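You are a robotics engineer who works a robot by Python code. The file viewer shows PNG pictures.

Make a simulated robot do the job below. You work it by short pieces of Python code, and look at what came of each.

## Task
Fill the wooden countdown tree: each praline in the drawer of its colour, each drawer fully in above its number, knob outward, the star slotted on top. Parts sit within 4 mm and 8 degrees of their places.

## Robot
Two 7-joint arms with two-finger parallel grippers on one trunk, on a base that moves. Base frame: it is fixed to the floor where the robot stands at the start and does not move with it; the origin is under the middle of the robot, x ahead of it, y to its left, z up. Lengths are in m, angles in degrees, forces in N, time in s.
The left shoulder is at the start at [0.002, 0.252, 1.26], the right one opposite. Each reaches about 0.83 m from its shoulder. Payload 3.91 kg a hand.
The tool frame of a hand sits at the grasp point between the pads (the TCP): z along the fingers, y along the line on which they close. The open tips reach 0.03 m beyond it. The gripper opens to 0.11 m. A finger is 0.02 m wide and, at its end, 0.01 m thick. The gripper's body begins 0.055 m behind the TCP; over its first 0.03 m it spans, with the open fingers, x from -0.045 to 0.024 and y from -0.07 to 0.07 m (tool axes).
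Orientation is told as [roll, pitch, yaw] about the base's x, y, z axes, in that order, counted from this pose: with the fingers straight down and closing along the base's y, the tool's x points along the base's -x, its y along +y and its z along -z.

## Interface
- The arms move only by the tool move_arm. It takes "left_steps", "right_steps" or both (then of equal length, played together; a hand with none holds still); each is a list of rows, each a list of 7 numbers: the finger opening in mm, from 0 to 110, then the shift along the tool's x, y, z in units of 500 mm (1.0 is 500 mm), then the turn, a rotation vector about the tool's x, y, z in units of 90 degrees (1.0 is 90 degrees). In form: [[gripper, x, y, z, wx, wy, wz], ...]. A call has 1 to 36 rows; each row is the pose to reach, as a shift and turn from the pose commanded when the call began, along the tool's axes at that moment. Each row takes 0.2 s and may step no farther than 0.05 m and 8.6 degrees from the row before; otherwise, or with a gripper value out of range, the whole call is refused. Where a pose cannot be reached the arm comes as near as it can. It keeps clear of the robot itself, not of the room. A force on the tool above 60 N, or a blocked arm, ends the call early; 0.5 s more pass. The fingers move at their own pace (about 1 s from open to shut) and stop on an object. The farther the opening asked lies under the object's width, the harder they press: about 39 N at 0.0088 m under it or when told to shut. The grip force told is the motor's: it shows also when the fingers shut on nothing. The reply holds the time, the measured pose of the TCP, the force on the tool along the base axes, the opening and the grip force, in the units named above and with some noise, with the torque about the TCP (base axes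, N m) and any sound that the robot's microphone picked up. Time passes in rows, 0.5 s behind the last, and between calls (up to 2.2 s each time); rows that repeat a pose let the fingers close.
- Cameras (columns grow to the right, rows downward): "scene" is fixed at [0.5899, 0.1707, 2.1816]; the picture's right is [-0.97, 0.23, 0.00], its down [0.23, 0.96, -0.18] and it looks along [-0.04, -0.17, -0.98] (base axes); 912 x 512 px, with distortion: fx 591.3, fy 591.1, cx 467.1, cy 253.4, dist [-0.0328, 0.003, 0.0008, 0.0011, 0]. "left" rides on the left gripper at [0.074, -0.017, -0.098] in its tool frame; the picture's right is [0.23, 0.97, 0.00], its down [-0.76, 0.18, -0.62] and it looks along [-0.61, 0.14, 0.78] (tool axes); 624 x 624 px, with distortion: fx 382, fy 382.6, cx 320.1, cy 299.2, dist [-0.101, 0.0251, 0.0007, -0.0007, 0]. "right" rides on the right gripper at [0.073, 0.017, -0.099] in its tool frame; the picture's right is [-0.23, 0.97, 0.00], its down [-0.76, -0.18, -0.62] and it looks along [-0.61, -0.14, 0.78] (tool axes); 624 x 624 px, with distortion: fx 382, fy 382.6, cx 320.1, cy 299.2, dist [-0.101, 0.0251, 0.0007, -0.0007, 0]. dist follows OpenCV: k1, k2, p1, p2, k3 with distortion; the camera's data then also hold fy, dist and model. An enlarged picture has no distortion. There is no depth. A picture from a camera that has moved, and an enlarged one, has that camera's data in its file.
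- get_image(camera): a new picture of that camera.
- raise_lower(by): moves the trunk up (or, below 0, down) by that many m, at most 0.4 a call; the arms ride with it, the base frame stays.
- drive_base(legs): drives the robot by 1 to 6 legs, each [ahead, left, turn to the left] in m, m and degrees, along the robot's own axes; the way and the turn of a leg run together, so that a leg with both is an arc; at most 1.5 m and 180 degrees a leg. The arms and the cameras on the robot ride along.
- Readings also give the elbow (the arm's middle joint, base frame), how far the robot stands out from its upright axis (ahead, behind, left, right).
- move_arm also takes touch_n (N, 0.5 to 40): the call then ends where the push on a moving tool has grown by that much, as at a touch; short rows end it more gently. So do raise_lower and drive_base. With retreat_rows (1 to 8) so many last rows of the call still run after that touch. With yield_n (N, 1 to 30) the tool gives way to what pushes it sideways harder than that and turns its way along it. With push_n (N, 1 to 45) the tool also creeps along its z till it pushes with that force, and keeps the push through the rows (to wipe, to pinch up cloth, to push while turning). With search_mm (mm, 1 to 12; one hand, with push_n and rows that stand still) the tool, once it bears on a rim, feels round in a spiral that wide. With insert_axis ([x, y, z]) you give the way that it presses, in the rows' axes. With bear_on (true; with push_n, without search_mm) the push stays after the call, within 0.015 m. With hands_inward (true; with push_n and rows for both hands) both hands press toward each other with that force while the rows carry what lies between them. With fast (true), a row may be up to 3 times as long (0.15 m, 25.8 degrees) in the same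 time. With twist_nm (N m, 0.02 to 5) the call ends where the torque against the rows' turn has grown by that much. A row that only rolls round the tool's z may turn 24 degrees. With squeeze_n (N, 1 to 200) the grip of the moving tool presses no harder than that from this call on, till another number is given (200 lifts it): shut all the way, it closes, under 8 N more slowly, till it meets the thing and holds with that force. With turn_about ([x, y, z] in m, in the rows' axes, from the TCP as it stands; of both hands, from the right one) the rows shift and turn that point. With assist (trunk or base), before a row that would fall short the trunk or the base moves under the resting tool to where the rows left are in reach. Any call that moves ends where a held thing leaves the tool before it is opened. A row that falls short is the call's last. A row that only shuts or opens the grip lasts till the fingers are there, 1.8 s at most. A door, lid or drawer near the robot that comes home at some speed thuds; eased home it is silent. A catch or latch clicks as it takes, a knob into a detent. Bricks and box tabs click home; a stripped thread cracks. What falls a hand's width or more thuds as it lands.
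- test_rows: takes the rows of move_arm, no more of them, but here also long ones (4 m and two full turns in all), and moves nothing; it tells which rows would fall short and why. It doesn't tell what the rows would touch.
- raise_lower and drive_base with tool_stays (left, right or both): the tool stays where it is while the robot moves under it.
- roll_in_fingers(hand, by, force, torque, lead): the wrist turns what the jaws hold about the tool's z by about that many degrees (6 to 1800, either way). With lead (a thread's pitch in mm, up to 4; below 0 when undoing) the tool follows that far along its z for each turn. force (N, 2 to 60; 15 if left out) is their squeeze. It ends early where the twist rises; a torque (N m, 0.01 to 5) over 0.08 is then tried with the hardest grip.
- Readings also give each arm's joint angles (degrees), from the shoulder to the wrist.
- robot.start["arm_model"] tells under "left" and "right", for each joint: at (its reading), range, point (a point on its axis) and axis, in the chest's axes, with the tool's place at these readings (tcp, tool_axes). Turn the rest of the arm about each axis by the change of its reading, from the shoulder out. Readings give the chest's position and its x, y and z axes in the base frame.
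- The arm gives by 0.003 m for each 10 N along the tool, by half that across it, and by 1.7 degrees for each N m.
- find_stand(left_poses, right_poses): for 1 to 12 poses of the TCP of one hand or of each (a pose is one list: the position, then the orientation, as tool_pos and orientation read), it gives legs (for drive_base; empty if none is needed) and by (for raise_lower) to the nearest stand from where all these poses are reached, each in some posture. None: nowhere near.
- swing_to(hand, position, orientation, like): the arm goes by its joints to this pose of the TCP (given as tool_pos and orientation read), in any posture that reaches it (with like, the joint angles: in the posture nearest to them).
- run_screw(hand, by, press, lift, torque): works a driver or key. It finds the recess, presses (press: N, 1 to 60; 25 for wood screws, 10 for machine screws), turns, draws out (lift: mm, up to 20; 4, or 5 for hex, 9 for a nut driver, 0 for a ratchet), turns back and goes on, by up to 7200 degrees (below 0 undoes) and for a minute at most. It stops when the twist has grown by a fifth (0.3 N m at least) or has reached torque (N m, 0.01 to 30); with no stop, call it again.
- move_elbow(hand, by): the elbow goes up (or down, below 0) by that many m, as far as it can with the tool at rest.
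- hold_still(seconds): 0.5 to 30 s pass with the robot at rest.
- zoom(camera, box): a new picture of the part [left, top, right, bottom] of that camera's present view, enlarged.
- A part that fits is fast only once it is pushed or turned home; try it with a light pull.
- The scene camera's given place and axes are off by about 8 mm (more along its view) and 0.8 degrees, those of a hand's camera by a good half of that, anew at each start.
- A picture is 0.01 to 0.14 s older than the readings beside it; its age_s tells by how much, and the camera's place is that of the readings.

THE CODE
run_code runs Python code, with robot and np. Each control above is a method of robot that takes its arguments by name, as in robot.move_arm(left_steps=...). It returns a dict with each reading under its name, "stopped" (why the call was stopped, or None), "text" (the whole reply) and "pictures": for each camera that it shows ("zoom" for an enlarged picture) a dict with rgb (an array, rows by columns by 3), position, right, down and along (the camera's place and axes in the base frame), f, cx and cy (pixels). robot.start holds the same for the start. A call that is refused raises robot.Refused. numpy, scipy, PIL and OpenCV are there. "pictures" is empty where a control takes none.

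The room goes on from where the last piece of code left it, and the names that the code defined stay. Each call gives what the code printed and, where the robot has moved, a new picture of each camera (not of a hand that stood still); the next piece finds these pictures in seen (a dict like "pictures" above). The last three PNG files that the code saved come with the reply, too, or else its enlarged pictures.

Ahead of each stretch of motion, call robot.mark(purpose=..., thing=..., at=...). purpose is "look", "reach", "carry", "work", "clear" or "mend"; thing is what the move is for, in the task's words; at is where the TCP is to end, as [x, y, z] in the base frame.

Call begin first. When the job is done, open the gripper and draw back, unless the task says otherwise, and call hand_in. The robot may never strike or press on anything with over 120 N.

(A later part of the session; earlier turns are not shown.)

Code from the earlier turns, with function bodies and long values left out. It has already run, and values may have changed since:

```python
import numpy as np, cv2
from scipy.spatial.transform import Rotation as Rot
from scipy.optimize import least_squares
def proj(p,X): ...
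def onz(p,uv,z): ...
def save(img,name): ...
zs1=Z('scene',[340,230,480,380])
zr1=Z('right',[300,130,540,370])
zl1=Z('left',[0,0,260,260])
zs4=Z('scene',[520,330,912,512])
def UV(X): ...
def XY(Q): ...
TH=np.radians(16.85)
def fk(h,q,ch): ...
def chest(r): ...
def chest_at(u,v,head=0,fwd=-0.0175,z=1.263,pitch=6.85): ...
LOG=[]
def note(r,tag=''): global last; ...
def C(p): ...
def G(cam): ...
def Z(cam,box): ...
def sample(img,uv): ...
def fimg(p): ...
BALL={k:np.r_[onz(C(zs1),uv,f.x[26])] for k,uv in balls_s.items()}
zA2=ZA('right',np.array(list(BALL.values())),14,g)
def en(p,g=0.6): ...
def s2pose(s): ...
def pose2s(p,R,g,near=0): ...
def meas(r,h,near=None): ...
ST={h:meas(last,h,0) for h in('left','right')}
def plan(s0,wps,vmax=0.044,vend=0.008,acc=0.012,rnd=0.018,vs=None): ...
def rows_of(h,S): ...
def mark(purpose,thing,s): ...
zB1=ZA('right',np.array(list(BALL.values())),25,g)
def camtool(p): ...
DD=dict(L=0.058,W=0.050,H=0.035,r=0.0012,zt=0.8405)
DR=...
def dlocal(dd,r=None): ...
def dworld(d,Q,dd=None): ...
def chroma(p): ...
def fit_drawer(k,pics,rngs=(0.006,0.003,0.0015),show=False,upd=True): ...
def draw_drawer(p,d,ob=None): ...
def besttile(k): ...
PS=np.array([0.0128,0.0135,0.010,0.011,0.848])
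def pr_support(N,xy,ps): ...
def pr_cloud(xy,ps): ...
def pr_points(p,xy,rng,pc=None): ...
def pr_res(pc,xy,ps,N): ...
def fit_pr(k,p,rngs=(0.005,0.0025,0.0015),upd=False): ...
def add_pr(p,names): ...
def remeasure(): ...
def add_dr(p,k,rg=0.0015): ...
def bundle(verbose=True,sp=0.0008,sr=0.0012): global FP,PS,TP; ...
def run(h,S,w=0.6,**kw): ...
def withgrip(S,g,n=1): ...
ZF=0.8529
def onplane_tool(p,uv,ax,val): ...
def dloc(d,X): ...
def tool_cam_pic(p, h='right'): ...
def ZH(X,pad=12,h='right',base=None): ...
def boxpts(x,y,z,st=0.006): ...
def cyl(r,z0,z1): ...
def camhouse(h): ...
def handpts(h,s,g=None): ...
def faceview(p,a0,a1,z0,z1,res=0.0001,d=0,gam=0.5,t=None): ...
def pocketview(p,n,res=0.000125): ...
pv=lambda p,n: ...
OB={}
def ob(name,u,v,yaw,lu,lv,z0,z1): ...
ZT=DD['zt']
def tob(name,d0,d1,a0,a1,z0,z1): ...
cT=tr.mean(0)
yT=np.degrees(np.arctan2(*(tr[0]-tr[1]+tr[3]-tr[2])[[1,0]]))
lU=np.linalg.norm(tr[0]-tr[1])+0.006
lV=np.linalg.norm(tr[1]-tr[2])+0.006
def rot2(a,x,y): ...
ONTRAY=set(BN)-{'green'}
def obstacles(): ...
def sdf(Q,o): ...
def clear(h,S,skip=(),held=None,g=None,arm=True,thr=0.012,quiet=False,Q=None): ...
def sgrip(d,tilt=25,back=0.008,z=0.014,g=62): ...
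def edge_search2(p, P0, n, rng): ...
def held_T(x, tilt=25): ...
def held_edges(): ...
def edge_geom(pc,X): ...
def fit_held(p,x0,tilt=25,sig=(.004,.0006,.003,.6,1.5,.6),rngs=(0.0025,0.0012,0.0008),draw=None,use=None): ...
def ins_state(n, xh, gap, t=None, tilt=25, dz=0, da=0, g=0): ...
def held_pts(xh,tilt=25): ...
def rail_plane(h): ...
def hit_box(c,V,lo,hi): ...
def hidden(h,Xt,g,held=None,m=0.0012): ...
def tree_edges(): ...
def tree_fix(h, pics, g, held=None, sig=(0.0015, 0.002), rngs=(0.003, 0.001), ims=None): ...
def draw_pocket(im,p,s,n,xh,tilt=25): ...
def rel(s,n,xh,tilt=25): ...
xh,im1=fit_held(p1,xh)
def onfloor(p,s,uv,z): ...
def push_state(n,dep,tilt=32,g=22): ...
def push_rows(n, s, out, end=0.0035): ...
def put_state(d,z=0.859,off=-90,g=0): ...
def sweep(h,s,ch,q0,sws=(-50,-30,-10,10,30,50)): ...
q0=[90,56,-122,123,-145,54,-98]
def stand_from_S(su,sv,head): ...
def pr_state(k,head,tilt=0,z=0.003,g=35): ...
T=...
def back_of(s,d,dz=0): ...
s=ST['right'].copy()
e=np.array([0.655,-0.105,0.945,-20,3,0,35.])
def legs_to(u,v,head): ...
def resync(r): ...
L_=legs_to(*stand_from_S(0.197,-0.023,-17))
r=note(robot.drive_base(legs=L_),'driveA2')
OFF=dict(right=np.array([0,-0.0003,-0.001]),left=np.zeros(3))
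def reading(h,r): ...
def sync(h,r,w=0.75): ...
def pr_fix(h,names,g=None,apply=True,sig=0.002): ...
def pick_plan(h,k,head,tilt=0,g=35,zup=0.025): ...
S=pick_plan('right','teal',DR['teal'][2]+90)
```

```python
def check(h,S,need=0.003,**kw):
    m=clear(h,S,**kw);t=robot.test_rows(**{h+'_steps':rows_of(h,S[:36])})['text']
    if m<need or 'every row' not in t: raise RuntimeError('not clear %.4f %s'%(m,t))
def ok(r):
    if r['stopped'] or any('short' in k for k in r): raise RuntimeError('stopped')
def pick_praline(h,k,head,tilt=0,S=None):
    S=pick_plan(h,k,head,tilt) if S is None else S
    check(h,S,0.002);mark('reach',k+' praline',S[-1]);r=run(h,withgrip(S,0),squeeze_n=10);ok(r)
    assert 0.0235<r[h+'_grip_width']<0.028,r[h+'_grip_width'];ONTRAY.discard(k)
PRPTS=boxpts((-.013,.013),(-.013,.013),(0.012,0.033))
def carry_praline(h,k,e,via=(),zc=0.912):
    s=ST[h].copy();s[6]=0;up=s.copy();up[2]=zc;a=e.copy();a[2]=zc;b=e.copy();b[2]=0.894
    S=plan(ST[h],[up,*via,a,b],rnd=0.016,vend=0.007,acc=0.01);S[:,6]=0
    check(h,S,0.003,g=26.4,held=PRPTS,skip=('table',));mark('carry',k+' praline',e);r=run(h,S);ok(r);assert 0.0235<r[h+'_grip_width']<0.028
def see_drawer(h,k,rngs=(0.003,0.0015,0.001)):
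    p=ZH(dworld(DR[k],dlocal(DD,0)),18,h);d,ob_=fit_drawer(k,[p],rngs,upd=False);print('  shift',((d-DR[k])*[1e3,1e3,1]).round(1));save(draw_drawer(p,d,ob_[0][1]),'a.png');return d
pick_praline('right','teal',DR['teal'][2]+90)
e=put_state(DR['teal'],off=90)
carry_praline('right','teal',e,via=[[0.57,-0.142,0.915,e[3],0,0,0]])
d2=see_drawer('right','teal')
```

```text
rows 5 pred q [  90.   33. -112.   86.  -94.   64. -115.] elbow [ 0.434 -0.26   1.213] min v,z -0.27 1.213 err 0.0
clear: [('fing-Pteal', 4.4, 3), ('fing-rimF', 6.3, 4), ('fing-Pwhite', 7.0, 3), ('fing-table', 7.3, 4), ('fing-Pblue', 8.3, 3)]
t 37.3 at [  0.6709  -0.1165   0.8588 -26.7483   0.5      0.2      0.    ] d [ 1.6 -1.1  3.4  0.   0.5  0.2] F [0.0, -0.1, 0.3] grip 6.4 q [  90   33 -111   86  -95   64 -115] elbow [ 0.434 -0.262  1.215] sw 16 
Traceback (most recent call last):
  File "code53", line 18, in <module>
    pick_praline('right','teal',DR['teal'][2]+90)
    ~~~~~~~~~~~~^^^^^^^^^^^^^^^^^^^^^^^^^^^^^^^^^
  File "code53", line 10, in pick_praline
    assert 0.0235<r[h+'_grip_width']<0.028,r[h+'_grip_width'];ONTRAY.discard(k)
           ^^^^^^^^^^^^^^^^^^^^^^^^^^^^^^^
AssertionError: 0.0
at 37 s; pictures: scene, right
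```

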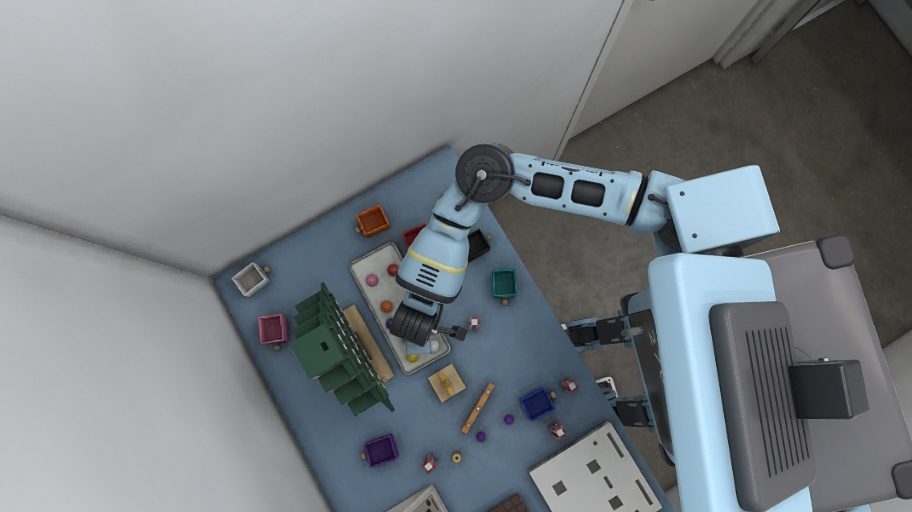

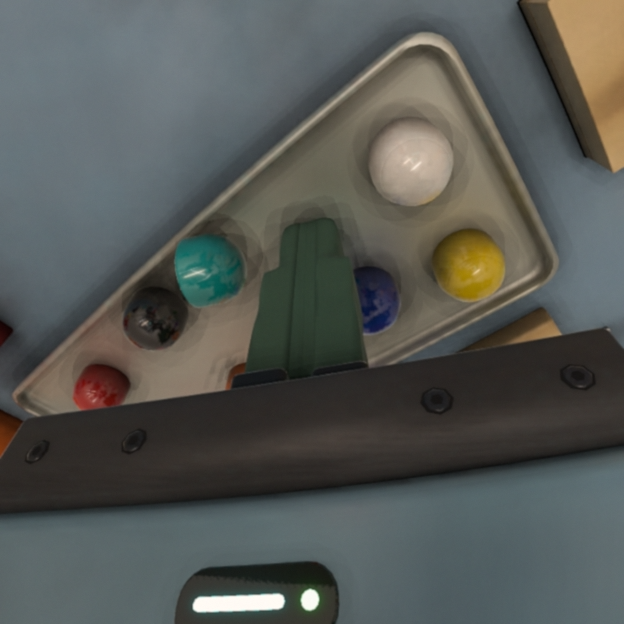

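```python
print(last['text']);print(S.round(4));print([ (t,l['time_s']) for t,l in LOG[-4:]])
zs6=Z('scene',[340,230,480,380]);save(np.vstack([zs1['rgb'],zs6['rgb']]),'a.png')
p=tool_cam_pic(Z('right',[60,180,330,450]));save(en(p),'b.png')
```

```text
time_s: 37.3
left_tool_pos: [0.6791, 0.5829, 1.2822]
left_orientation: [0.0, -0.1, 0.0]
left_ft_force: [0.2, -0.6, 0.6]
left_ft_torque: [-0.06, -0.02, 0.01]
left_grip_width: 0.1101
left_grasp_force: 0.1
left_joint angles: [119.5, 43.8, -88.2, 81.5, -75.7, 109.5, -139.5]
left_elbow: [0.4414, 0.7489, 1.3644]
right_tool_pos: [0.6756, 0.0829, 0.8888]
right_orientation: [0.2, -0.5, -9.9]
right_ft_force: [0.0, -0.1, 0.3]
right_ft_torque: [-0.01, -0.02, 0.01]
right_grip_width: 0.0
right_grasp_force: 6.4
right_joint angles: [89.5, 33.3, -111.3, 85.8, -95.1, 64.2, -115.1]
right_elbow: [0.4917, -0.1246, 1.2152]
right joints allow a turn about the tool's z of: [290.0, -50.0]
trunk travel left (down, up): [-0.515, 0.0]
robot x, y, heading: [0.1972, 0.2837, 0.1]
stands out: [0.532, 0.28, 0.529, 0.489]
chest position: [0.1811, 0.2852, 1.2626]
chest axes: [[0.9932, -0.001, -0.1168], [0.001, 1.0, 0.0], [0.1168, -0.0001, 0.9932]]
[[  0.6781  -0.1112   0.9245 -26.538    2.4969   0.0653  35.    ]
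 [  0.6728  -0.1137   0.8978 -26.6882   0.9838   0.0257  35.    ]
 [  0.6697  -0.1152   0.879  -26.7761   0.0983   0.0026  35.    ]
 [  0.6694  -0.1154   0.8651 -26.7858   0.0006   0.      35.    ]
 [  0.6694  -0.1154   0.8554 -26.7858   0.       0.      35.    ]]
[('right', 29.9), ('right', 32.4), ('driveA2', 34.0), ('right', 37.3)]
at 37 s; pictures: a.png, b.png
```

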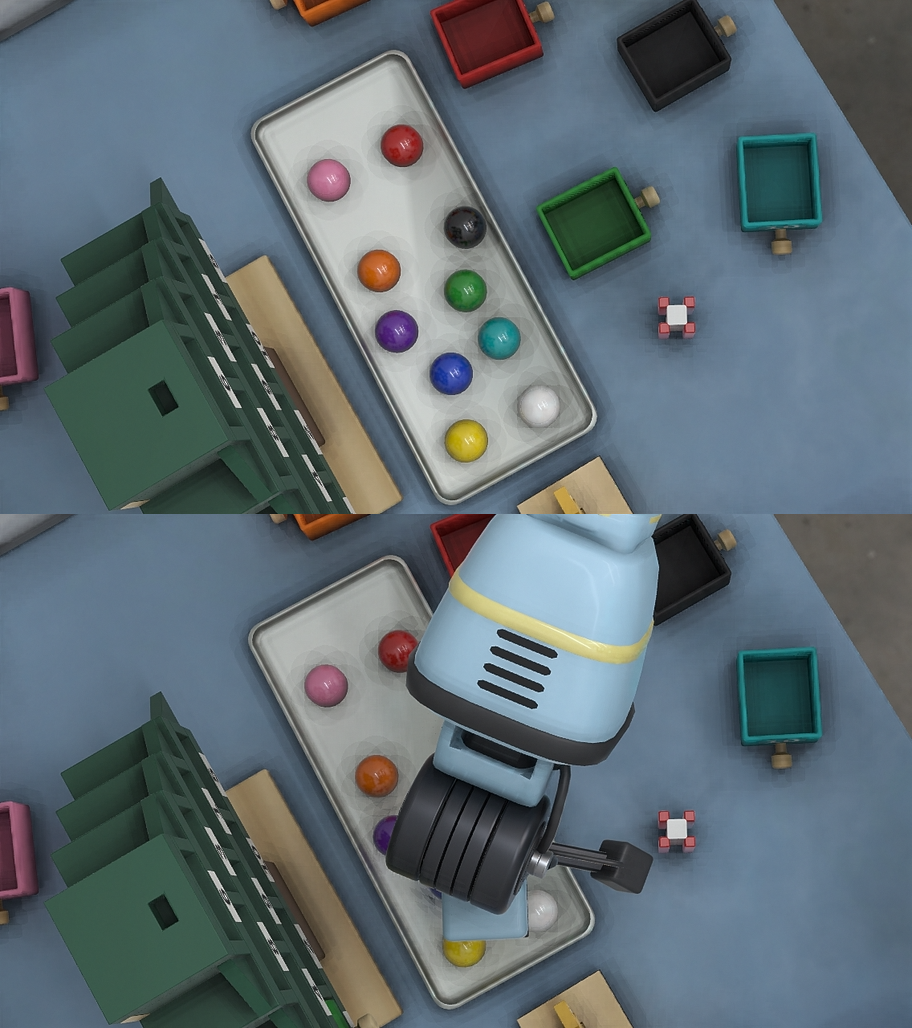

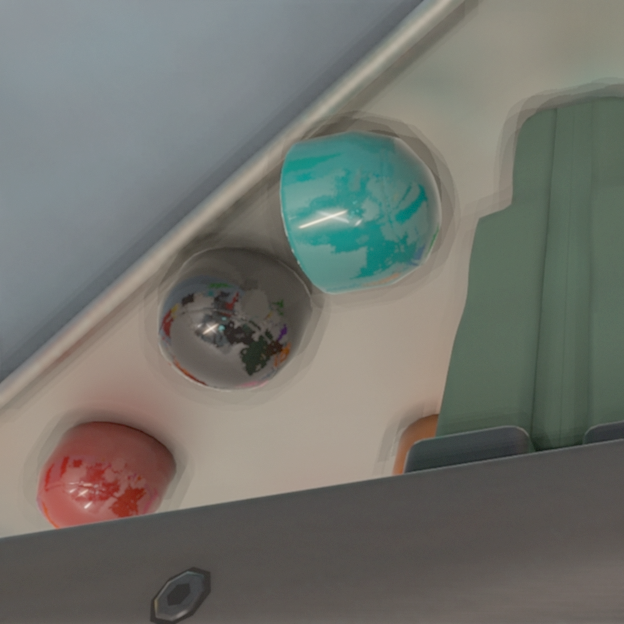

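```python
print('readings',reading('right',last),'cam',pose2s(*camtool(G('right')),0),'ST',ST['right'])
print(LOG[-2][1]['chest position'],LOG[-2][1]['chest axes'],LOG[-2][1]['right_grip_width'])
OLD={k:v.copy() for k,v in BALL.items()}
for k in BALL:BALL[k][:2]+=XY([-0.001,-0.0055,0])[:2]
for k in('pink','orange'):
    o=fit_pr(k,zs6,upd=True);print(k,(UV(BALL[k])-UV(OLD[k]))[:2]*1000,o[2])
base=G('right')
for k in('red','black','yellow','white','blue'):
    X=pr_cloud(BALL[k][:2],PS)[::5];p=ZH(X,14,'right',base);o=fit_pr(k,p)
    if o:print(k,(UV(np.r_[o[0],0])-UV(OLD[k]))[:2]*1000,round(o[2],2))
pT=tool_cam_pic(Z('right',[150,210,270,330]));pR=tool_cam_pic(Z('right',[330,15,570,255]));save(np.hstack([en(pT),en(pR)]),'a.png')
```

```text
readings [  0.6709  -0.1173   0.8584 -26.8304   0.4787   0.1338   0.    ] cam [  0.6707  -0.1169   0.8571 -26.8429   0.5282   0.1254   0.    ] ST [  0.6703  -0.1167   0.8566 -26.8126   0.2872   0.0803   0.    ]
[0.1809, 0.2869, 1.2628] [[0.9931, -0.0009, -0.1177], [0.0008, 1.0, -0.0004], [0.1177, 0.0003, 0.9931]] 0.0342
pink [-1.2703 -5.6682] 0.36600244522067005
orange [-1.3138 -5.6476] 0.09181307258743221
red [-1.9096 -3.9942] 0.28
black [-1.8968 -4.8924] 0.35
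yellow [-2.88   -5.6806] 0.21
white [-3.78   -4.5623] 0.44
blue [-2.6443 -5.3898] 0.24
at 37 s; pictures: a.png
```

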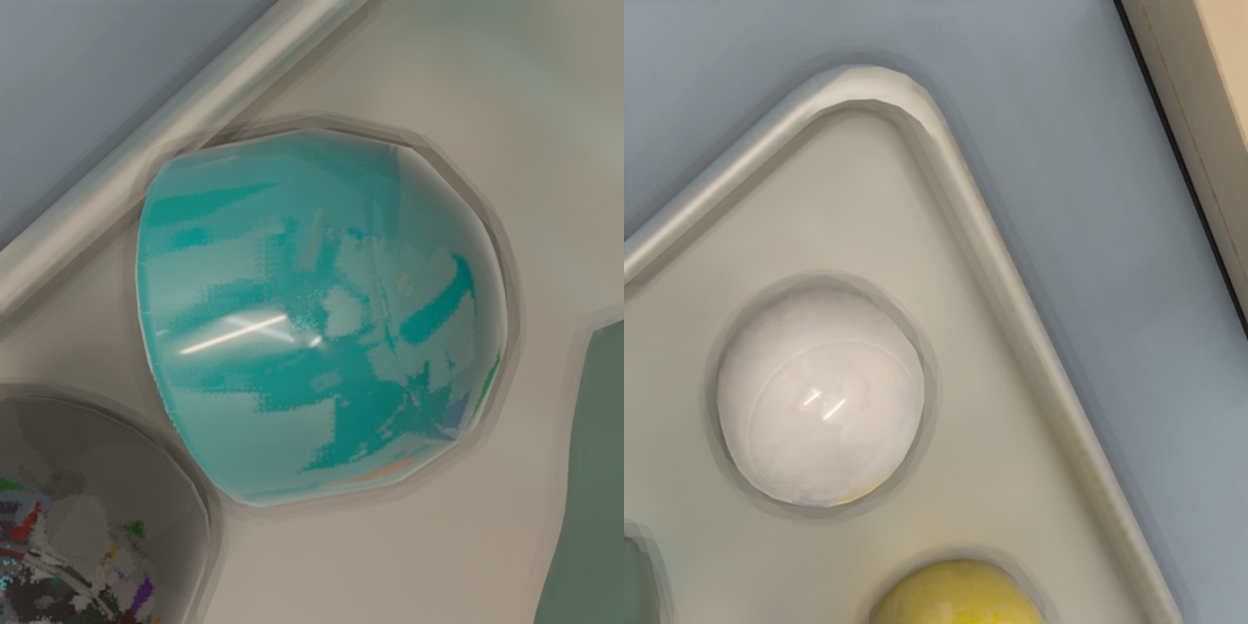

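```python
def prof(p,z,vs,us):
    U,V=np.meshgrid(us,vs);U=U+0.0214*(V+0.1);uv=proj(C(p),XY(np.c_[U.ravel(),V.ravel(),np.full(U.size,z)]));return sample(fimg(p),uv).reshape(U.shape+(3,)).mean(0)
import matplotlib;matplotlib.use('Agg');import matplotlib.pyplot as plt
us=np.arange(0.62,0.655,0.0002);vs=np.linspace(-0.10,-0.07,10)
fig,ax=plt.subplots(2,2,figsize=(14,9))
for a,z in zip(ax.ravel(),(0.853,0.857,0.861,0.865)):
    for nm,p in dict(scene=zs1,A2=zA2,B1=zB1,left=zl1).items():
        pr=prof(p,z,vs,us);a.plot(us*1000,pr[:,0]/pr[:,0].max(),label=nm)
    a.set_title(str(z));a.grid();a.legend()
plt.savefig('a.png')
print([UV(p['position']) for p in (zs1,zA2,zB1,zl1)])
```

```text
Traceback (most recent call last):
  File "code56", line 4, in <module>
    import matplotlib;matplotlib.use('Agg');import matplotlib.pyplot as plt
    ^^^^^^^^^^^^^^^^^
ModuleNotFoundError: No module named 'matplotlib'
at 37 s; pictures: none, as the robot has not moved
```

```python
us=np.arange(0.62,0.655,0.0001);vs=np.linspace(-0.105,-0.075,40)
def strip(p,z):
    U,V=np.meshgrid(us,vs);U=U+0.0214*(V+0.1);uv=proj(C(p),XY(np.c_[U.ravel(),V.ravel(),np.full(U.size,z)]));im=sample(fimg(p),uv).reshape(U.shape+(3,));return (im/im.max()*255).astype(np.uint8)
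cols=[]
for z in(0.852,0.855,0.858,0.861,0.864):
    im=np.vstack([strip(p,z) for p in(zs1,zA2,zB1,zr1,zl1)]);im=np.ascontiguousarray(np.vstack([im,np.zeros((25,im.shape[1],3),np.uint8)]))
    for k in range(0,350,50):cv2.line(im,(k,200),(k,208),(255,255,0),1)
    cv2.putText(im,str(z),(100,222),0,0.5,(255,255,255),1);cols.append(im)
save(np.vstack([np.hstack(cols[:3]),np.hstack(cols[3:]+[cols[0]*0])]),'a.png')
print([UV(p['position']) for p in (zs1,zA2,zB1,zr1,zl1)])
```

```text
[array([ 0.6141, -0.0076,  2.1816]), array([0.3898, 0.0303, 1.5897]), array([ 0.568 , -0.0669,  1.1471]), array([ 0.1582, -0.16  ,  1.5915]), array([0.4702, 0.1499, 1.3782])]
at 37 s; pictures: a.png
```

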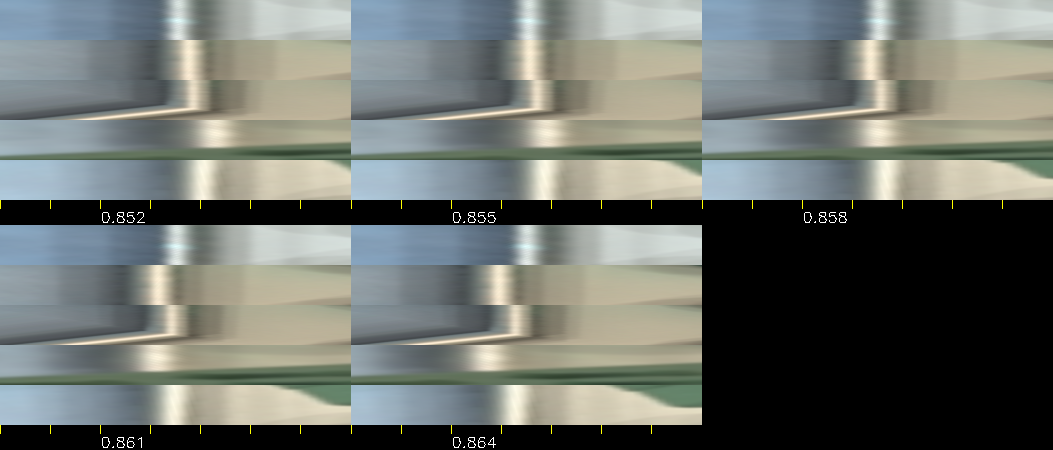

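```python
for k,dv in dict(red=(-0.001,-0.005),black=(-0.0014,-0.0053),yellow=(-0.0024,-0.0057),white=(-0.0028,-0.0052),blue=(-0.0021,-0.0055),purple=(-0.0017,-0.0056)).items():BALL[k]=OLD[k]+XY([*dv,0])
for nm in('rimF','rimB','rimR','rimL'):del OB[nm]
cT2=cT[:2]+[-0.0015,-0.0055];yT2=yT+0.45
for nm,(x,y,a,b) in dict(rimF=(-lU/2+.004,0,.006,lV),rimB=(lU/2-.004,0,.006,lV),rimR=(0,-lV/2+.004,lU,.006),rimL=(0,lV/2-.004,lU,.006)).items(): ob(nm,*(cT2+rot2(yT2,x,y)),yT2,a,b,ZT,0.8582)
print(OB['rimF'])
pts=np.array([(165,160),(143,205),(136,270),(146,345),(175,425),(212,482),(255,505),(320,497),(385,482),(465,435),(497,375),(505,315),(492,245),(455,190),(410,148),(320,129),(240,142)],float)
def side_cloud(x):
    # x: u,v of base centre, heading of axis, pitch up, shape
    ps=np.r_[x[4:8],0];X=pr_cloud([0,0],ps);R=Rot.from_euler('z',x[2],degrees=True).as_matrix()@Rot.from_euler('y',90-x[3],degrees=True).as_matrix()
    Y=X@R.T;Y+=[x[0],x[1],ZF-Y[:,2].min()];return XY(Y)
def sres(x):
    uv=proj(C(pT),side_cloud(x)).astype(np.float32);hull=cv2.convexHull(uv)
    return np.r_[[cv2.pointPolygonTest(hull,(float(a),float(b)),True)/3 for a,b in pts],(x[3]-0)/3,(x[5]-0.0129)/0.0003]
gg=least_squares(sres,[0.647,-0.165,63,0,0.0125,0.0128,0.011,0.011],x_scale=[.001,.001,2,2,.001,.001,.001,.001],diff_step=None,jac=lambda x:np.array([(sres(x+e)-sres(x-e))/(2*e.sum()) for e in np.diag([2e-4,2e-4,.5,.5,1e-4,1e-4,2e-4,2e-4])]).T);xs=gg.x;print(xs,gg.fun.round(1))
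im=en(pT);cv2.polylines(im,[cv2.convexHull(proj(C(pT),side_cloud(xs)).astype(np.float32)).astype(np.int32)],True,(255,0,0),1);save(im,'a.png')
print(UV(BALL['black']))
```

```text
(array([ 0.6353, -0.1805,  0.8532]), np.float64(-0.013540722129624953), array([0.003 , 0.1393, 0.005 ]))
[ 0.646  -0.1558 62.1746  0.5131  0.0134  0.0131  0.0094  0.0107] [-0.3  0.2 -0.1 -0.1  0.2 -0.2  0.6 -0.6 -0.2  0.   0.1  0.  -0.5  0.7 -0.4 -0.1  0.2  0.2  0.6]
[ 0.6526 -0.1939  0.8629]
at 37 s; pictures: a.png
```

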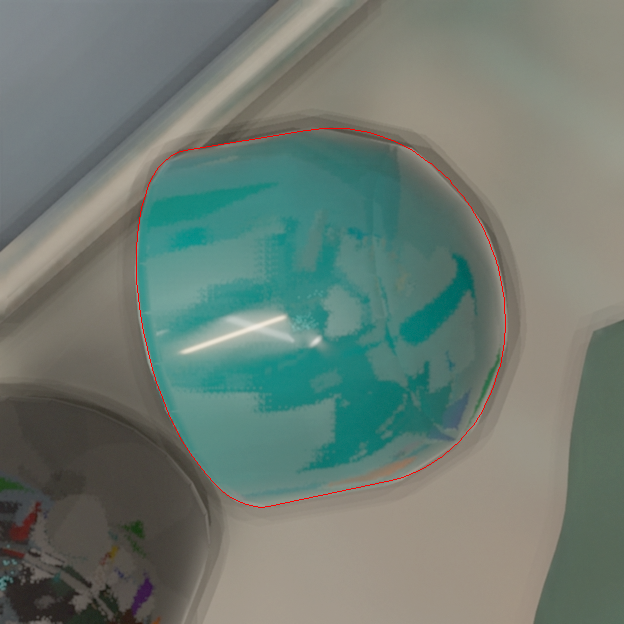

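```python
ONTRAY.discard('teal');Dd=np.array([np.cos(np.radians(xs[2])),np.sin(np.radians(xs[2]))]);cm=xs[:2]+0.010*Dd
ob('Plying',cm[0],cm[1],xs[2],0.0205,0.0264,ZF,ZF+0.0264)
def lying_grip(xs,tp=42,g=38):
    Dd=rot2(xs[2],1,0);M=xs[:2]+0.0047*Dd;c=M-0.0097*np.cos(np.radians(tp))*Dd
    return np.array([c[0],c[1],0.8602+0.0097*np.sin(np.radians(tp)),xs[2]-180,tp,0,g])
e=lying_grip(xs);pre=e.copy();pre[2]+=0.032;pre[:2]+=0.008*Dd;s=ST['right'].copy();up=s.copy();up[2]=0.905;up[6]=10
S=plan(s,[up,pre],rnd=0.012,vend=0.01,vs=[0.02,0.044]);S[S[:,2]<0.893,6]=0
print(e,len(S));clear('right',S);clear('right',e,arm=False);print(robot.test_rows(right_steps=rows_of('right',np.vstack([S,plan(S[-1],[e])])))['text'])
pl_=np.array([*DR['teal'][:2],0.863,DR['teal'][2]-90,-18,0,27]);clear('right',pl_,arm=False)
S2=plan(e,[pre,[0.56,-0.15,0.93,-165,10,0,27],pl_+[0,0,0.05,0,0,0,0],pl_]);clear('right',np.vstack([S,S2]))
print(robot.test_rows(right_steps=rows_of('right',np.vstack([S[::2],S2])))['text'])
```

```text
[   0.6449   -0.158     0.8667 -117.8254   42.        0.       38.    ] 17
rows 17 pred q [  89.   15. -114.   72. -103.  102.  -19.] elbow [ 0.493 -0.179  1.203] min v,z -0.278 1.203 err 0.0
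clear: [('fing-Pblue', 8.1, 0)]
clear: [('fing-rimF', 2.2, 0), ('fing-Plying', 5.8, 0), ('fing-Pblack', 7.5, 0), ('fing-table', 11.9, 0)]
every row is in reach
clear: [('fing-Dteal', -15.5, 0), ('fing-Kteal', 4.3, 0), ('fing-table', 11.8, 0)]
rows 35 pred q [  70.   62. -107.  139. -148.   77.   99.] elbow [ 0.27  -0.341  1.172] min v,z -0.35 1.172 err 0.0
clear: [('fing-Dteal', -15.5, 34), ('fing-Kteal', 4.3, 34), ('fing-Plying', 5.8, 17), ('fing-Pblue', 8.1, 0), ('cam-TKgreen', 11.3, 19), ('fing-table', 11.8, 34)]
every row is in reach
at 37 s; pictures: scene
```

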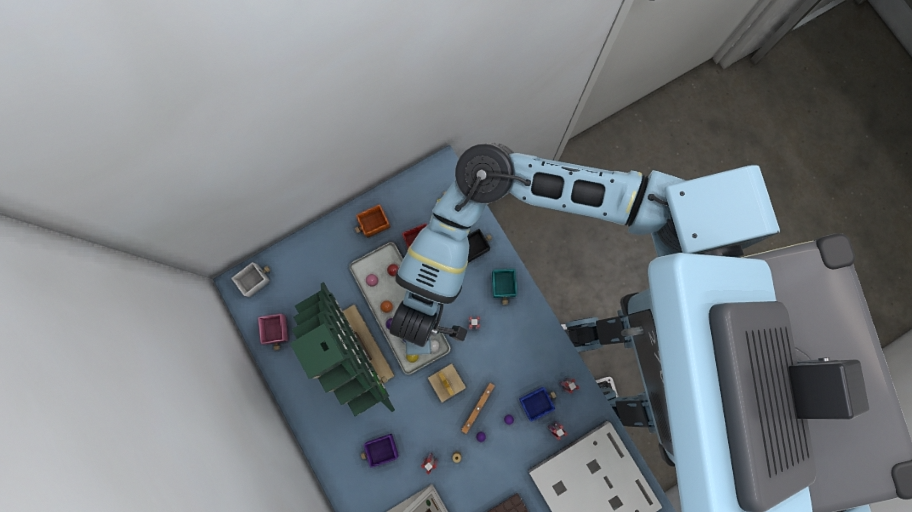

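```python
S[:,6]=38;S[:5,6]=0;print(S[:6,2])
mark('mend','teal praline',e);r=run('right',S)
pr_fix('right',['black','red','orange','pink','purple'],apply=False)
X=side_cloud(xs);pT2=ZH(X,20);im=en(pT2);cv2.polylines(im,[cv2.convexHull(proj(C(pT2),X).astype(np.float32)).astype(np.int32)],True,(255,0,0),1);save(im,'a.png')
```

```text
[0.8734 0.8928 0.9048 0.9045 0.904  0.9035]
t 41.2 at [   0.6477   -0.1502    0.9002 -117.8187   42.2007   -0.2963   37.9   ] d [-0.9  0.7  1.5  0.   0.2 -0.3] F [0.3, 0.0, -0.2] grip 0.1 q [  89   15 -114   72 -103  103  -19] elbow [ 0.493 -0.177  1.205] sw 18 
praline fix [ 0.2 -0.1 -1.1] ['red', 'orange', 'pink', 'purple'] vs reading [ 0.4 -0.2 -2.2]
at 41 s; pictures: scene, right, a.png
```

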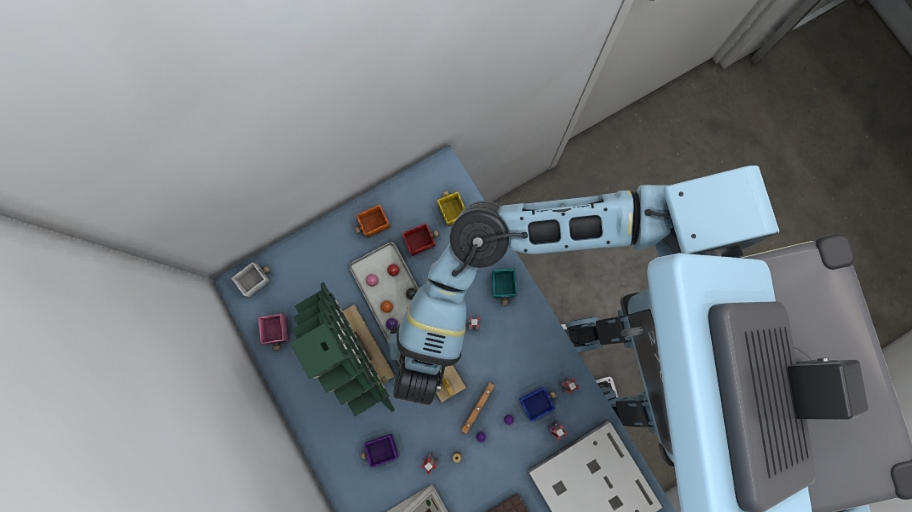

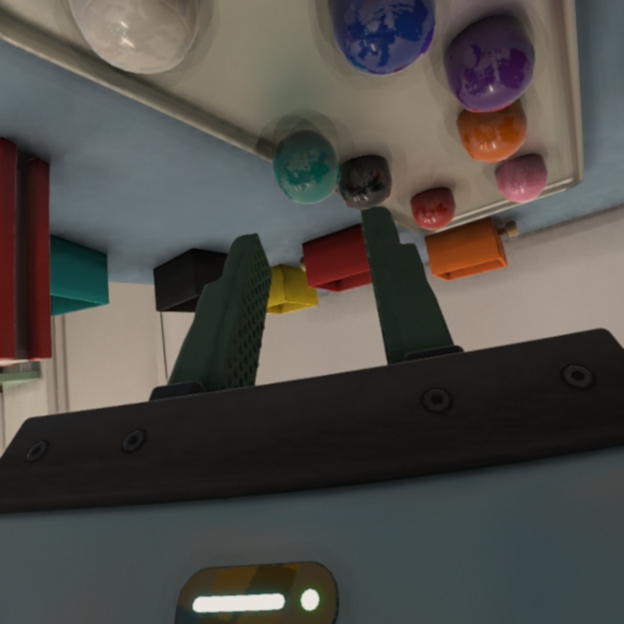

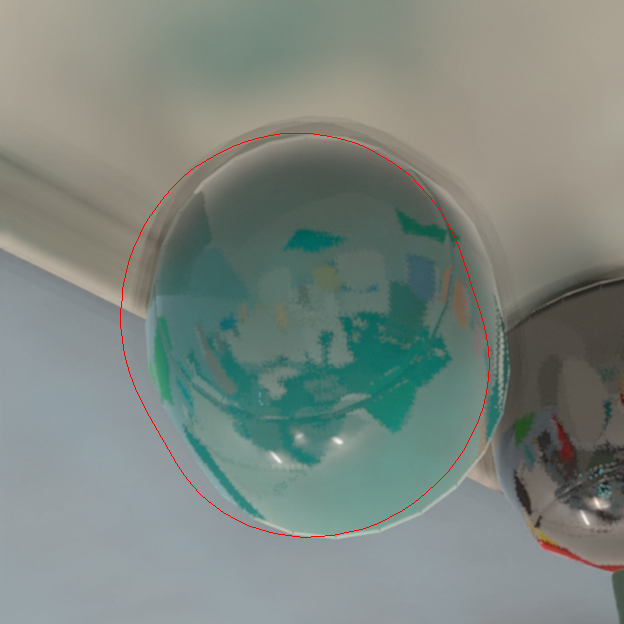

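```python
pts2=np.array([(149,320),(165,250),(200,190),(255,150),(320,135),(390,155),(440,200),(485,275),(508,350),(497,430),(460,485),(410,520),(335,537),(260,520),(200,470),(160,400)],float)
ST['right'][2]-=0.0008;pT2=tool_cam_pic(pT2)
def sres(x):
    out=[]
    for p,P,sh in((pT,pts,x[8:11]),(pT2,pts2,np.zeros(3))):
        hull=cv2.convexHull(proj(C(p),side_cloud(x)+sh).astype(np.float32));out+=[cv2.pointPolygonTest(hull,(float(a),float(b)),True)/3 for a,b in P]
    return np.r_[out,x[3]/3,(x[5]-0.0129)/0.0003,x[8:11]/0.001]
st_=[2e-4,2e-4,.5,.5,1e-4,1e-4,2e-4,2e-4,2e-4,2e-4,2e-4]
gg=least_squares(sres,np.r_[xs,0,0,0],x_scale=st_,jac=lambda x:np.array([(sres(x+e)-sres(x-e))/(2*e.sum()) for e in np.diag(st_)]).T);xs=gg.x[:8];print(gg.x,np.abs(gg.fun).max())
e=lying_grip(xs);a=e.copy();a[2]+=0.018;a[:2]+=0.003*Dd
S=plan(ST['right'],[a,e],rnd=0.006,vmax=0.01,vend=0.003);clear('right',S,arm=False);r=run('right',S,w=0.3)
X=side_cloud(xs);p=ZH(X,30);im=en(p);cv2.polylines(im,[cv2.convexHull(proj(C(p),X).astype(np.float32)).astype(np.int32)],True,(255,0,0),1);save(im,'a.png')
```

```text
[ 0.6475 -0.1565 62.6852  0.7711  0.0133  0.0129  0.0089  0.0112 -0.0018  0.0006  0.0006] 2.0628543351767266
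clear: [('fing-rimF', 1.8, 3), ('fing-Plying', 4.2, 2), ('fing-Pblack', 7.8, 3), ('fing-table', 11.9, 3)]
t 42.5 at [   0.6466   -0.158     0.8683 -117.4859   42.2011   -0.3704   37.9   ] d [ 0.2  0.7  1.6 -0.2  0.2 -0.4] F [-0.5, -0.6, -0.2] grip 0.1 q [  86   15 -116   69 -105  100  -20] elbow [ 0.491 -0.177  1.187] sw 19
at 42 s; pictures: scene, right, a.png
```

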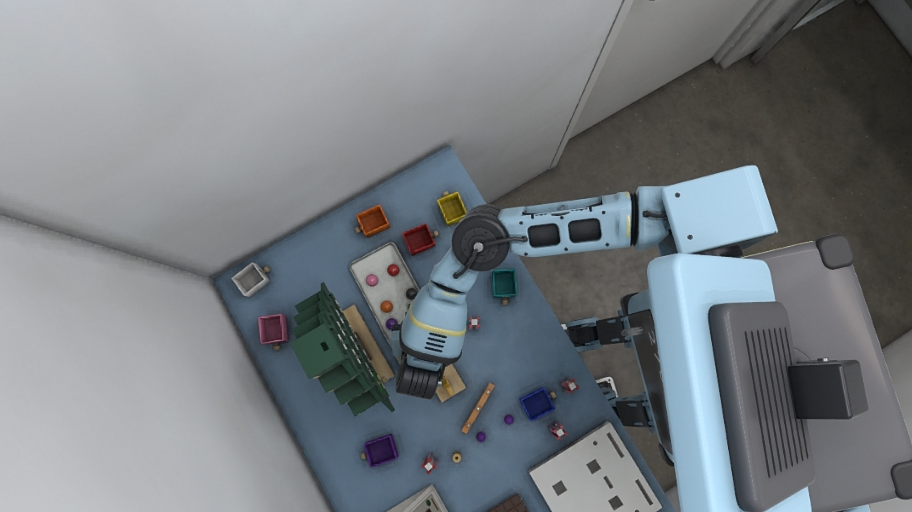

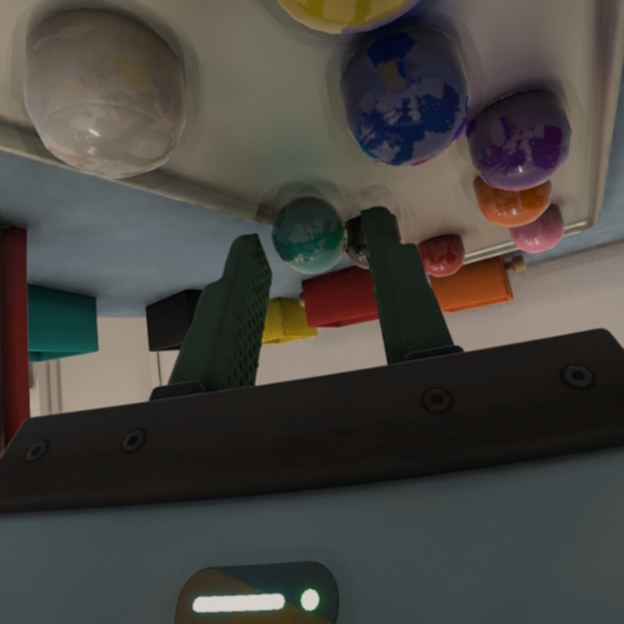

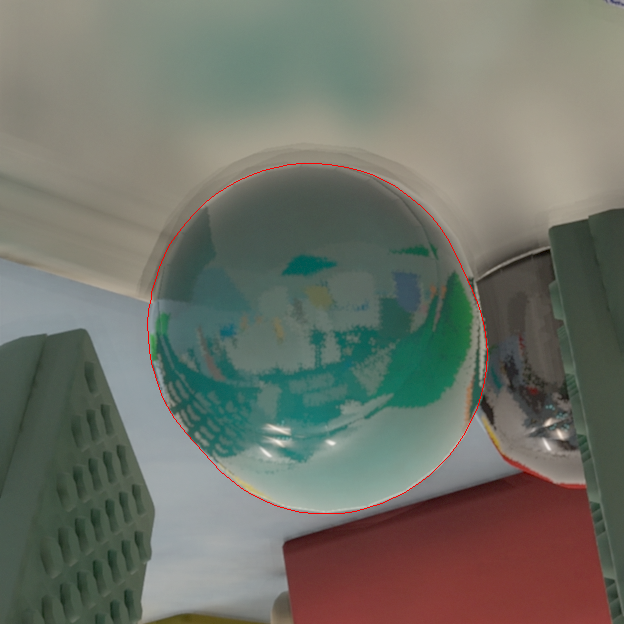

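```python
def grip(h,g,**kw):
    s=ST[h].copy();s[6]=g;t0=last['time_s'];r=run(h,s[None],w=0.2,**kw);return r
r=grip('right',0,squeeze_n=10);ok(r);assert 0.024<r['right_grip_width']<0.028
P,R=s2pose(ST['right']);held_pr=(side_cloud(xs)[::7]-P)@R;del OB['Plying']
d=DR['teal'];pl_=np.array([d[0],d[1],0.863,d[2]-90,-18,0,0])
P,R=s2pose(pl_);print('praline in drawer frame',(dloc(d,P+held_pr@R.T).min(0)*1000).round(1),(dloc(d,P+held_pr@R.T).max(0)*1000).round(1))
F=dloc(d,handpts('right',pl_,26.4)['fing']);F=F[F[:,2]<0.0365];print('fingers below rim',(F.min(0)*1000).round(1),(F.max(0)*1000).round(1))
```

```text
t 43.8 at [   0.6467   -0.1577    0.8681 -117.2504   41.7004    0.224    26.3   ] d [ 0.3  1.1  1.2  0.1 -0.4  0.3] F [-0.1, 0.0, -1.4] grip 9.9 q [  86   15 -115   70 -106   99  -19] elbow [ 0.488 -0.176  1.185] sw 18 {'left_mean force': [0.03, 0.09, -0.03], 'right_mean force': [0.14, 0.22, 0.06]}
praline in drawer frame [-13.   -9.6  10.1] [12.9 18.6 36. ]
fingers below rim [-28.4 -17.2  11.8] [28.4  9.5 35.9]
at 44 s; pictures: scene, right
```

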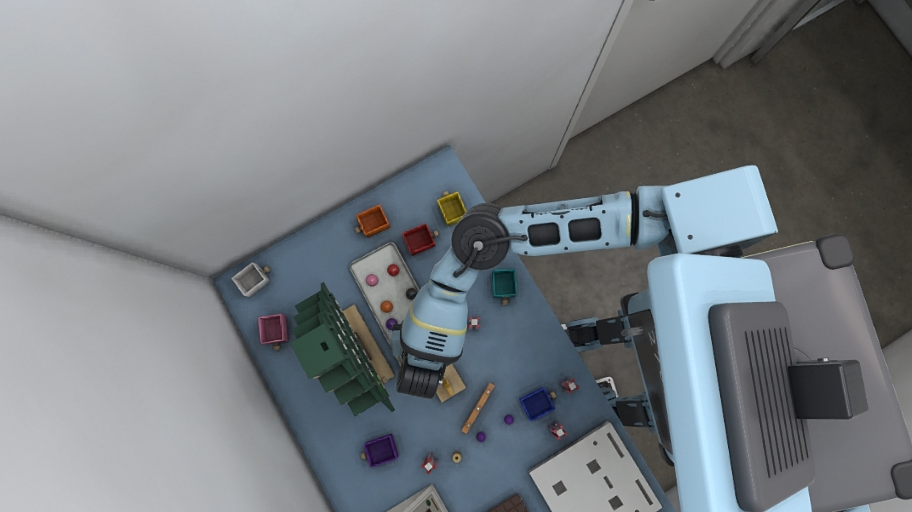

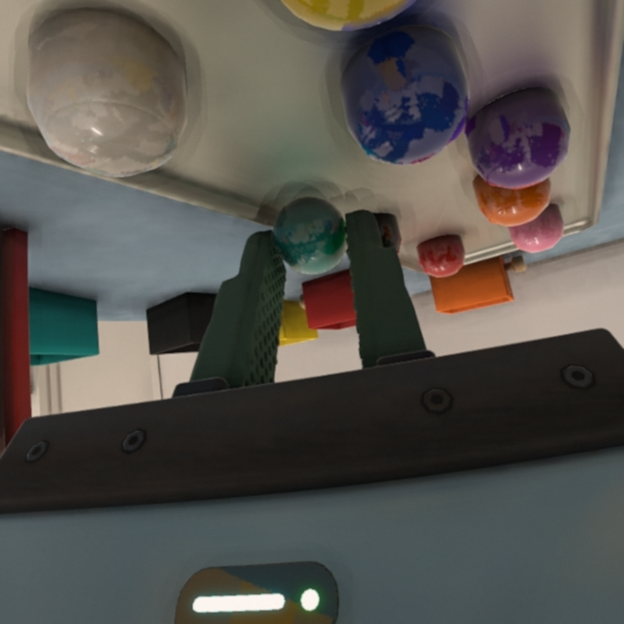

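```python
pl_[2]=0.8645;s=ST['right'].copy();up=s.copy();up[2]=0.905;up[4]=38;b=pl_.copy();b[2]=0.899;a=pl_.copy();a[2]=0.918
S=plan(s,[up,[0.56,-0.15,0.925,-165,10,0,0],a,b],rnd=0.016,vend=0.007,acc=0.01);S[:,6]=0
check('right',S,g=26.4,held=held_pr,skip=('table',));mark('carry','teal praline',pl_);r=run('right',S);ok(r)
d2=see_drawer('right','teal')
```

```text
rows 18 pred q [  74.   64. -105.  144. -143.   80.   98.] elbow [ 0.267 -0.346  1.188] min v,z -0.35 1.188 err 0.006
clear: [('held-Dteal', 9.9, 17), ('fing-Dteal', 11.6, 17)]
Traceback (most recent call last):
  File "code63", line 4, in <module>
    check('right',S,g=26.4,held=held_pr,skip=('table',));mark('carry','teal praline',pl_);r=run('right',S);ok(r)
    ~~~~~^^^^^^^^^^^^^^^^^^^^^^^^^^^^^^^^^^^^^^^^^^^^^^^
  File "code53", line 4, in check
    if m<need or 'every row' not in t: raise RuntimeError('not clear %.4f %s'%(m,t))
                                       ^^^^^^^^^^^^^^^^^^^^^^^^^^^^^^^^^^^^^^^^^^^^^
RuntimeError: not clear 0.0099 right hand would fall short: row 17 (row 17: joint 4 at its end (1 is at the shoulder); short by 0.013 m and 3.0 degrees; another posture of the arm reaches the last pose; with assist the robot looks for a place from which the rows are in reach)
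at 44 s; pictures: scene
```

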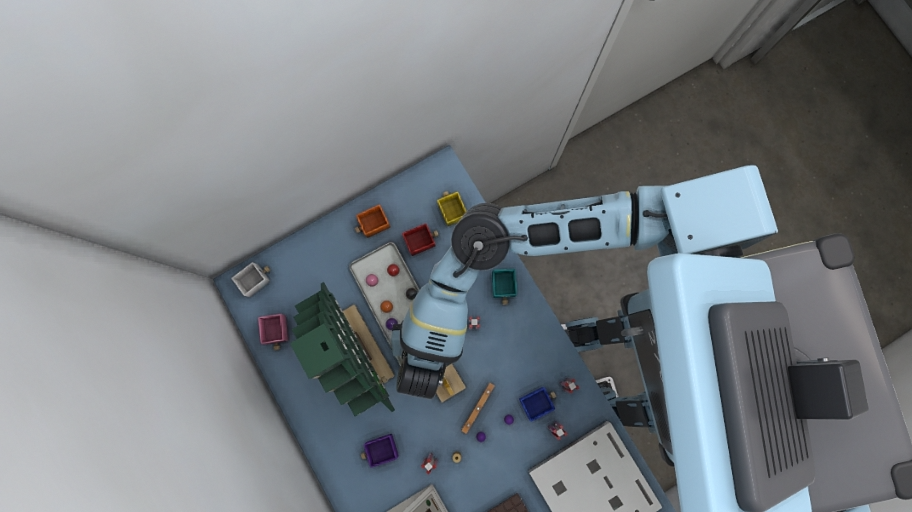

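```python
pl_[2]=0.863;pl_[4]=-14;b=pl_.copy();b[2]=0.898;b[4]=-11;a=b.copy();a[2]=0.908;a[4]=-8;a[0]+=0.012
S=plan(s,[up,[0.56,-0.15,0.92,-165,14,0,0],a,b],rnd=0.014,vend=0.007,acc=0.01);S[:,6]=0
check('right',S,g=26.4,held=held_pr,skip=('table',));print(robot.test_rows(right_steps=rows_of('right',np.vstack([S,plan(b,[pl_])])))['text'])
mark('carry','teal praline',pl_);r=run('right',S);ok(r)
d2=see_drawer('right','teal')
```

```text
rows 17 pred q [  78.   64. -104.  140. -131.   78.   93.] elbow [ 0.272 -0.347  1.196] min v,z -0.347 1.196 err 0.0
clear: [('held-Dteal', 7.3, 16), ('fing-Dteal', 11.8, 16)]
every row is in reach
t 48.0 at [   0.4649   -0.1121    0.9003 -206.8933  -10.9001   -0.2946   26.3   ] d [ 0.3  0.   2.3 -0.1  0.1 -0.3] F [0.7, -0.3, 1.1] grip 9.5 q [  79   65 -105  140 -131   77   93] elbow [ 0.269 -0.347  1.203] sw 6 
teal [   0.465    -0.1124 -116.3715] n 57 med|r| 0.09
  shift [ 0.5 -0.3  0.4]
at 48 s; pictures: scene, right, a.png
```

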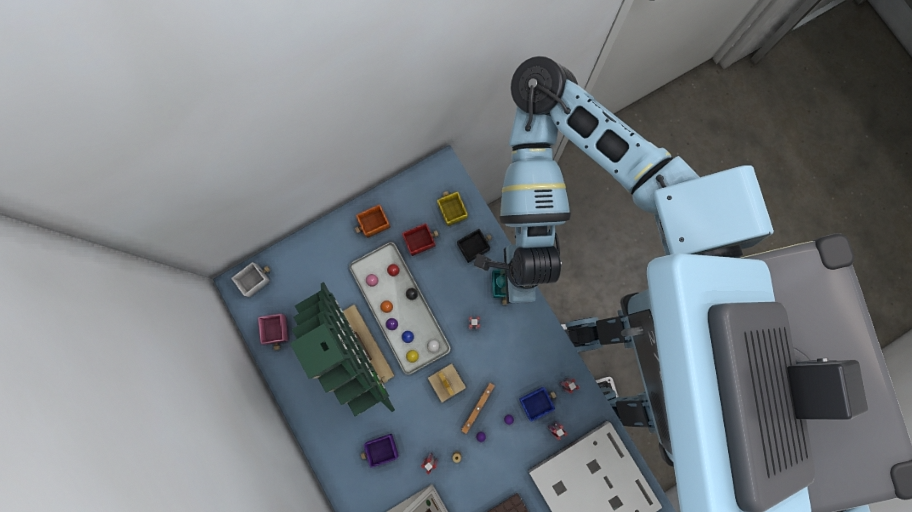

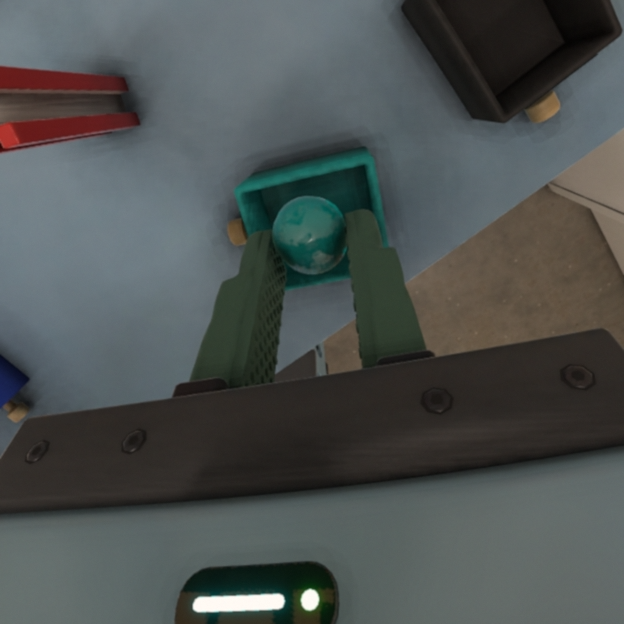

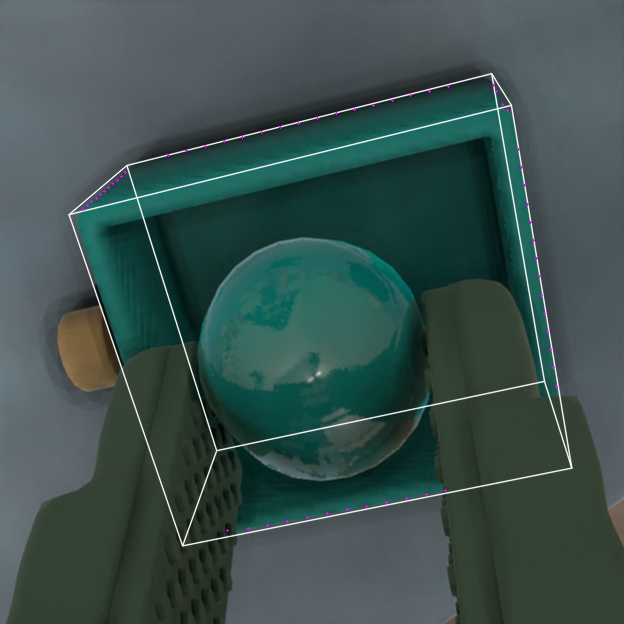

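```python
DR['teal']=d2.copy();pl_=np.array([d2[0],d2[1],0.864,d2[2]-90,-17,0,0]);a=pl_.copy();a[2]=0.889;a[4]=-13
S=plan(ST['right'],[a,pl_],rnd=0.004,vmax=0.012,vend=0.004);S[:,6]=0;print(robot.test_rows(right_steps=rows_of('right',S))['text'])
r=run('right',S,w=0.2);ok(r);r=grip('right',30)
p=ZH(dworld(d2,dlocal(DD,0)),10);save(en(p),'a.png')
```

```text
every row is in reach
t 49.2 at [   0.4634   -0.112     0.8649 -206.2085  -17.0001    0.1913   26.3   ] d [-1.7  0.4  0.9  0.2 -0.   0.2] F [-0.1, 0.0, 0.2] grip 9.4 q [  72   63 -108  139 -147   76   98] elbow [ 0.27  -0.339  1.174] sw 7 
t 49.8 at [   0.4634   -0.112     0.8649 -206.2085  -17.0001    0.1913   30.1   ] d [-1.4  0.4  0.8  0.1  0.   0.1] F [0.9, -0.1, 0.8] grip 0.0 q [  72   63 -108  139 -147   76   98] elbow [ 0.27  -0.339  1.174] sw 7 {'left_mean force': [0.19, -0.09, 0.04], 'right_mean force': [0.33, 0.28, -0.47]}
at 50 s; pictures: scene, right, a.png
```

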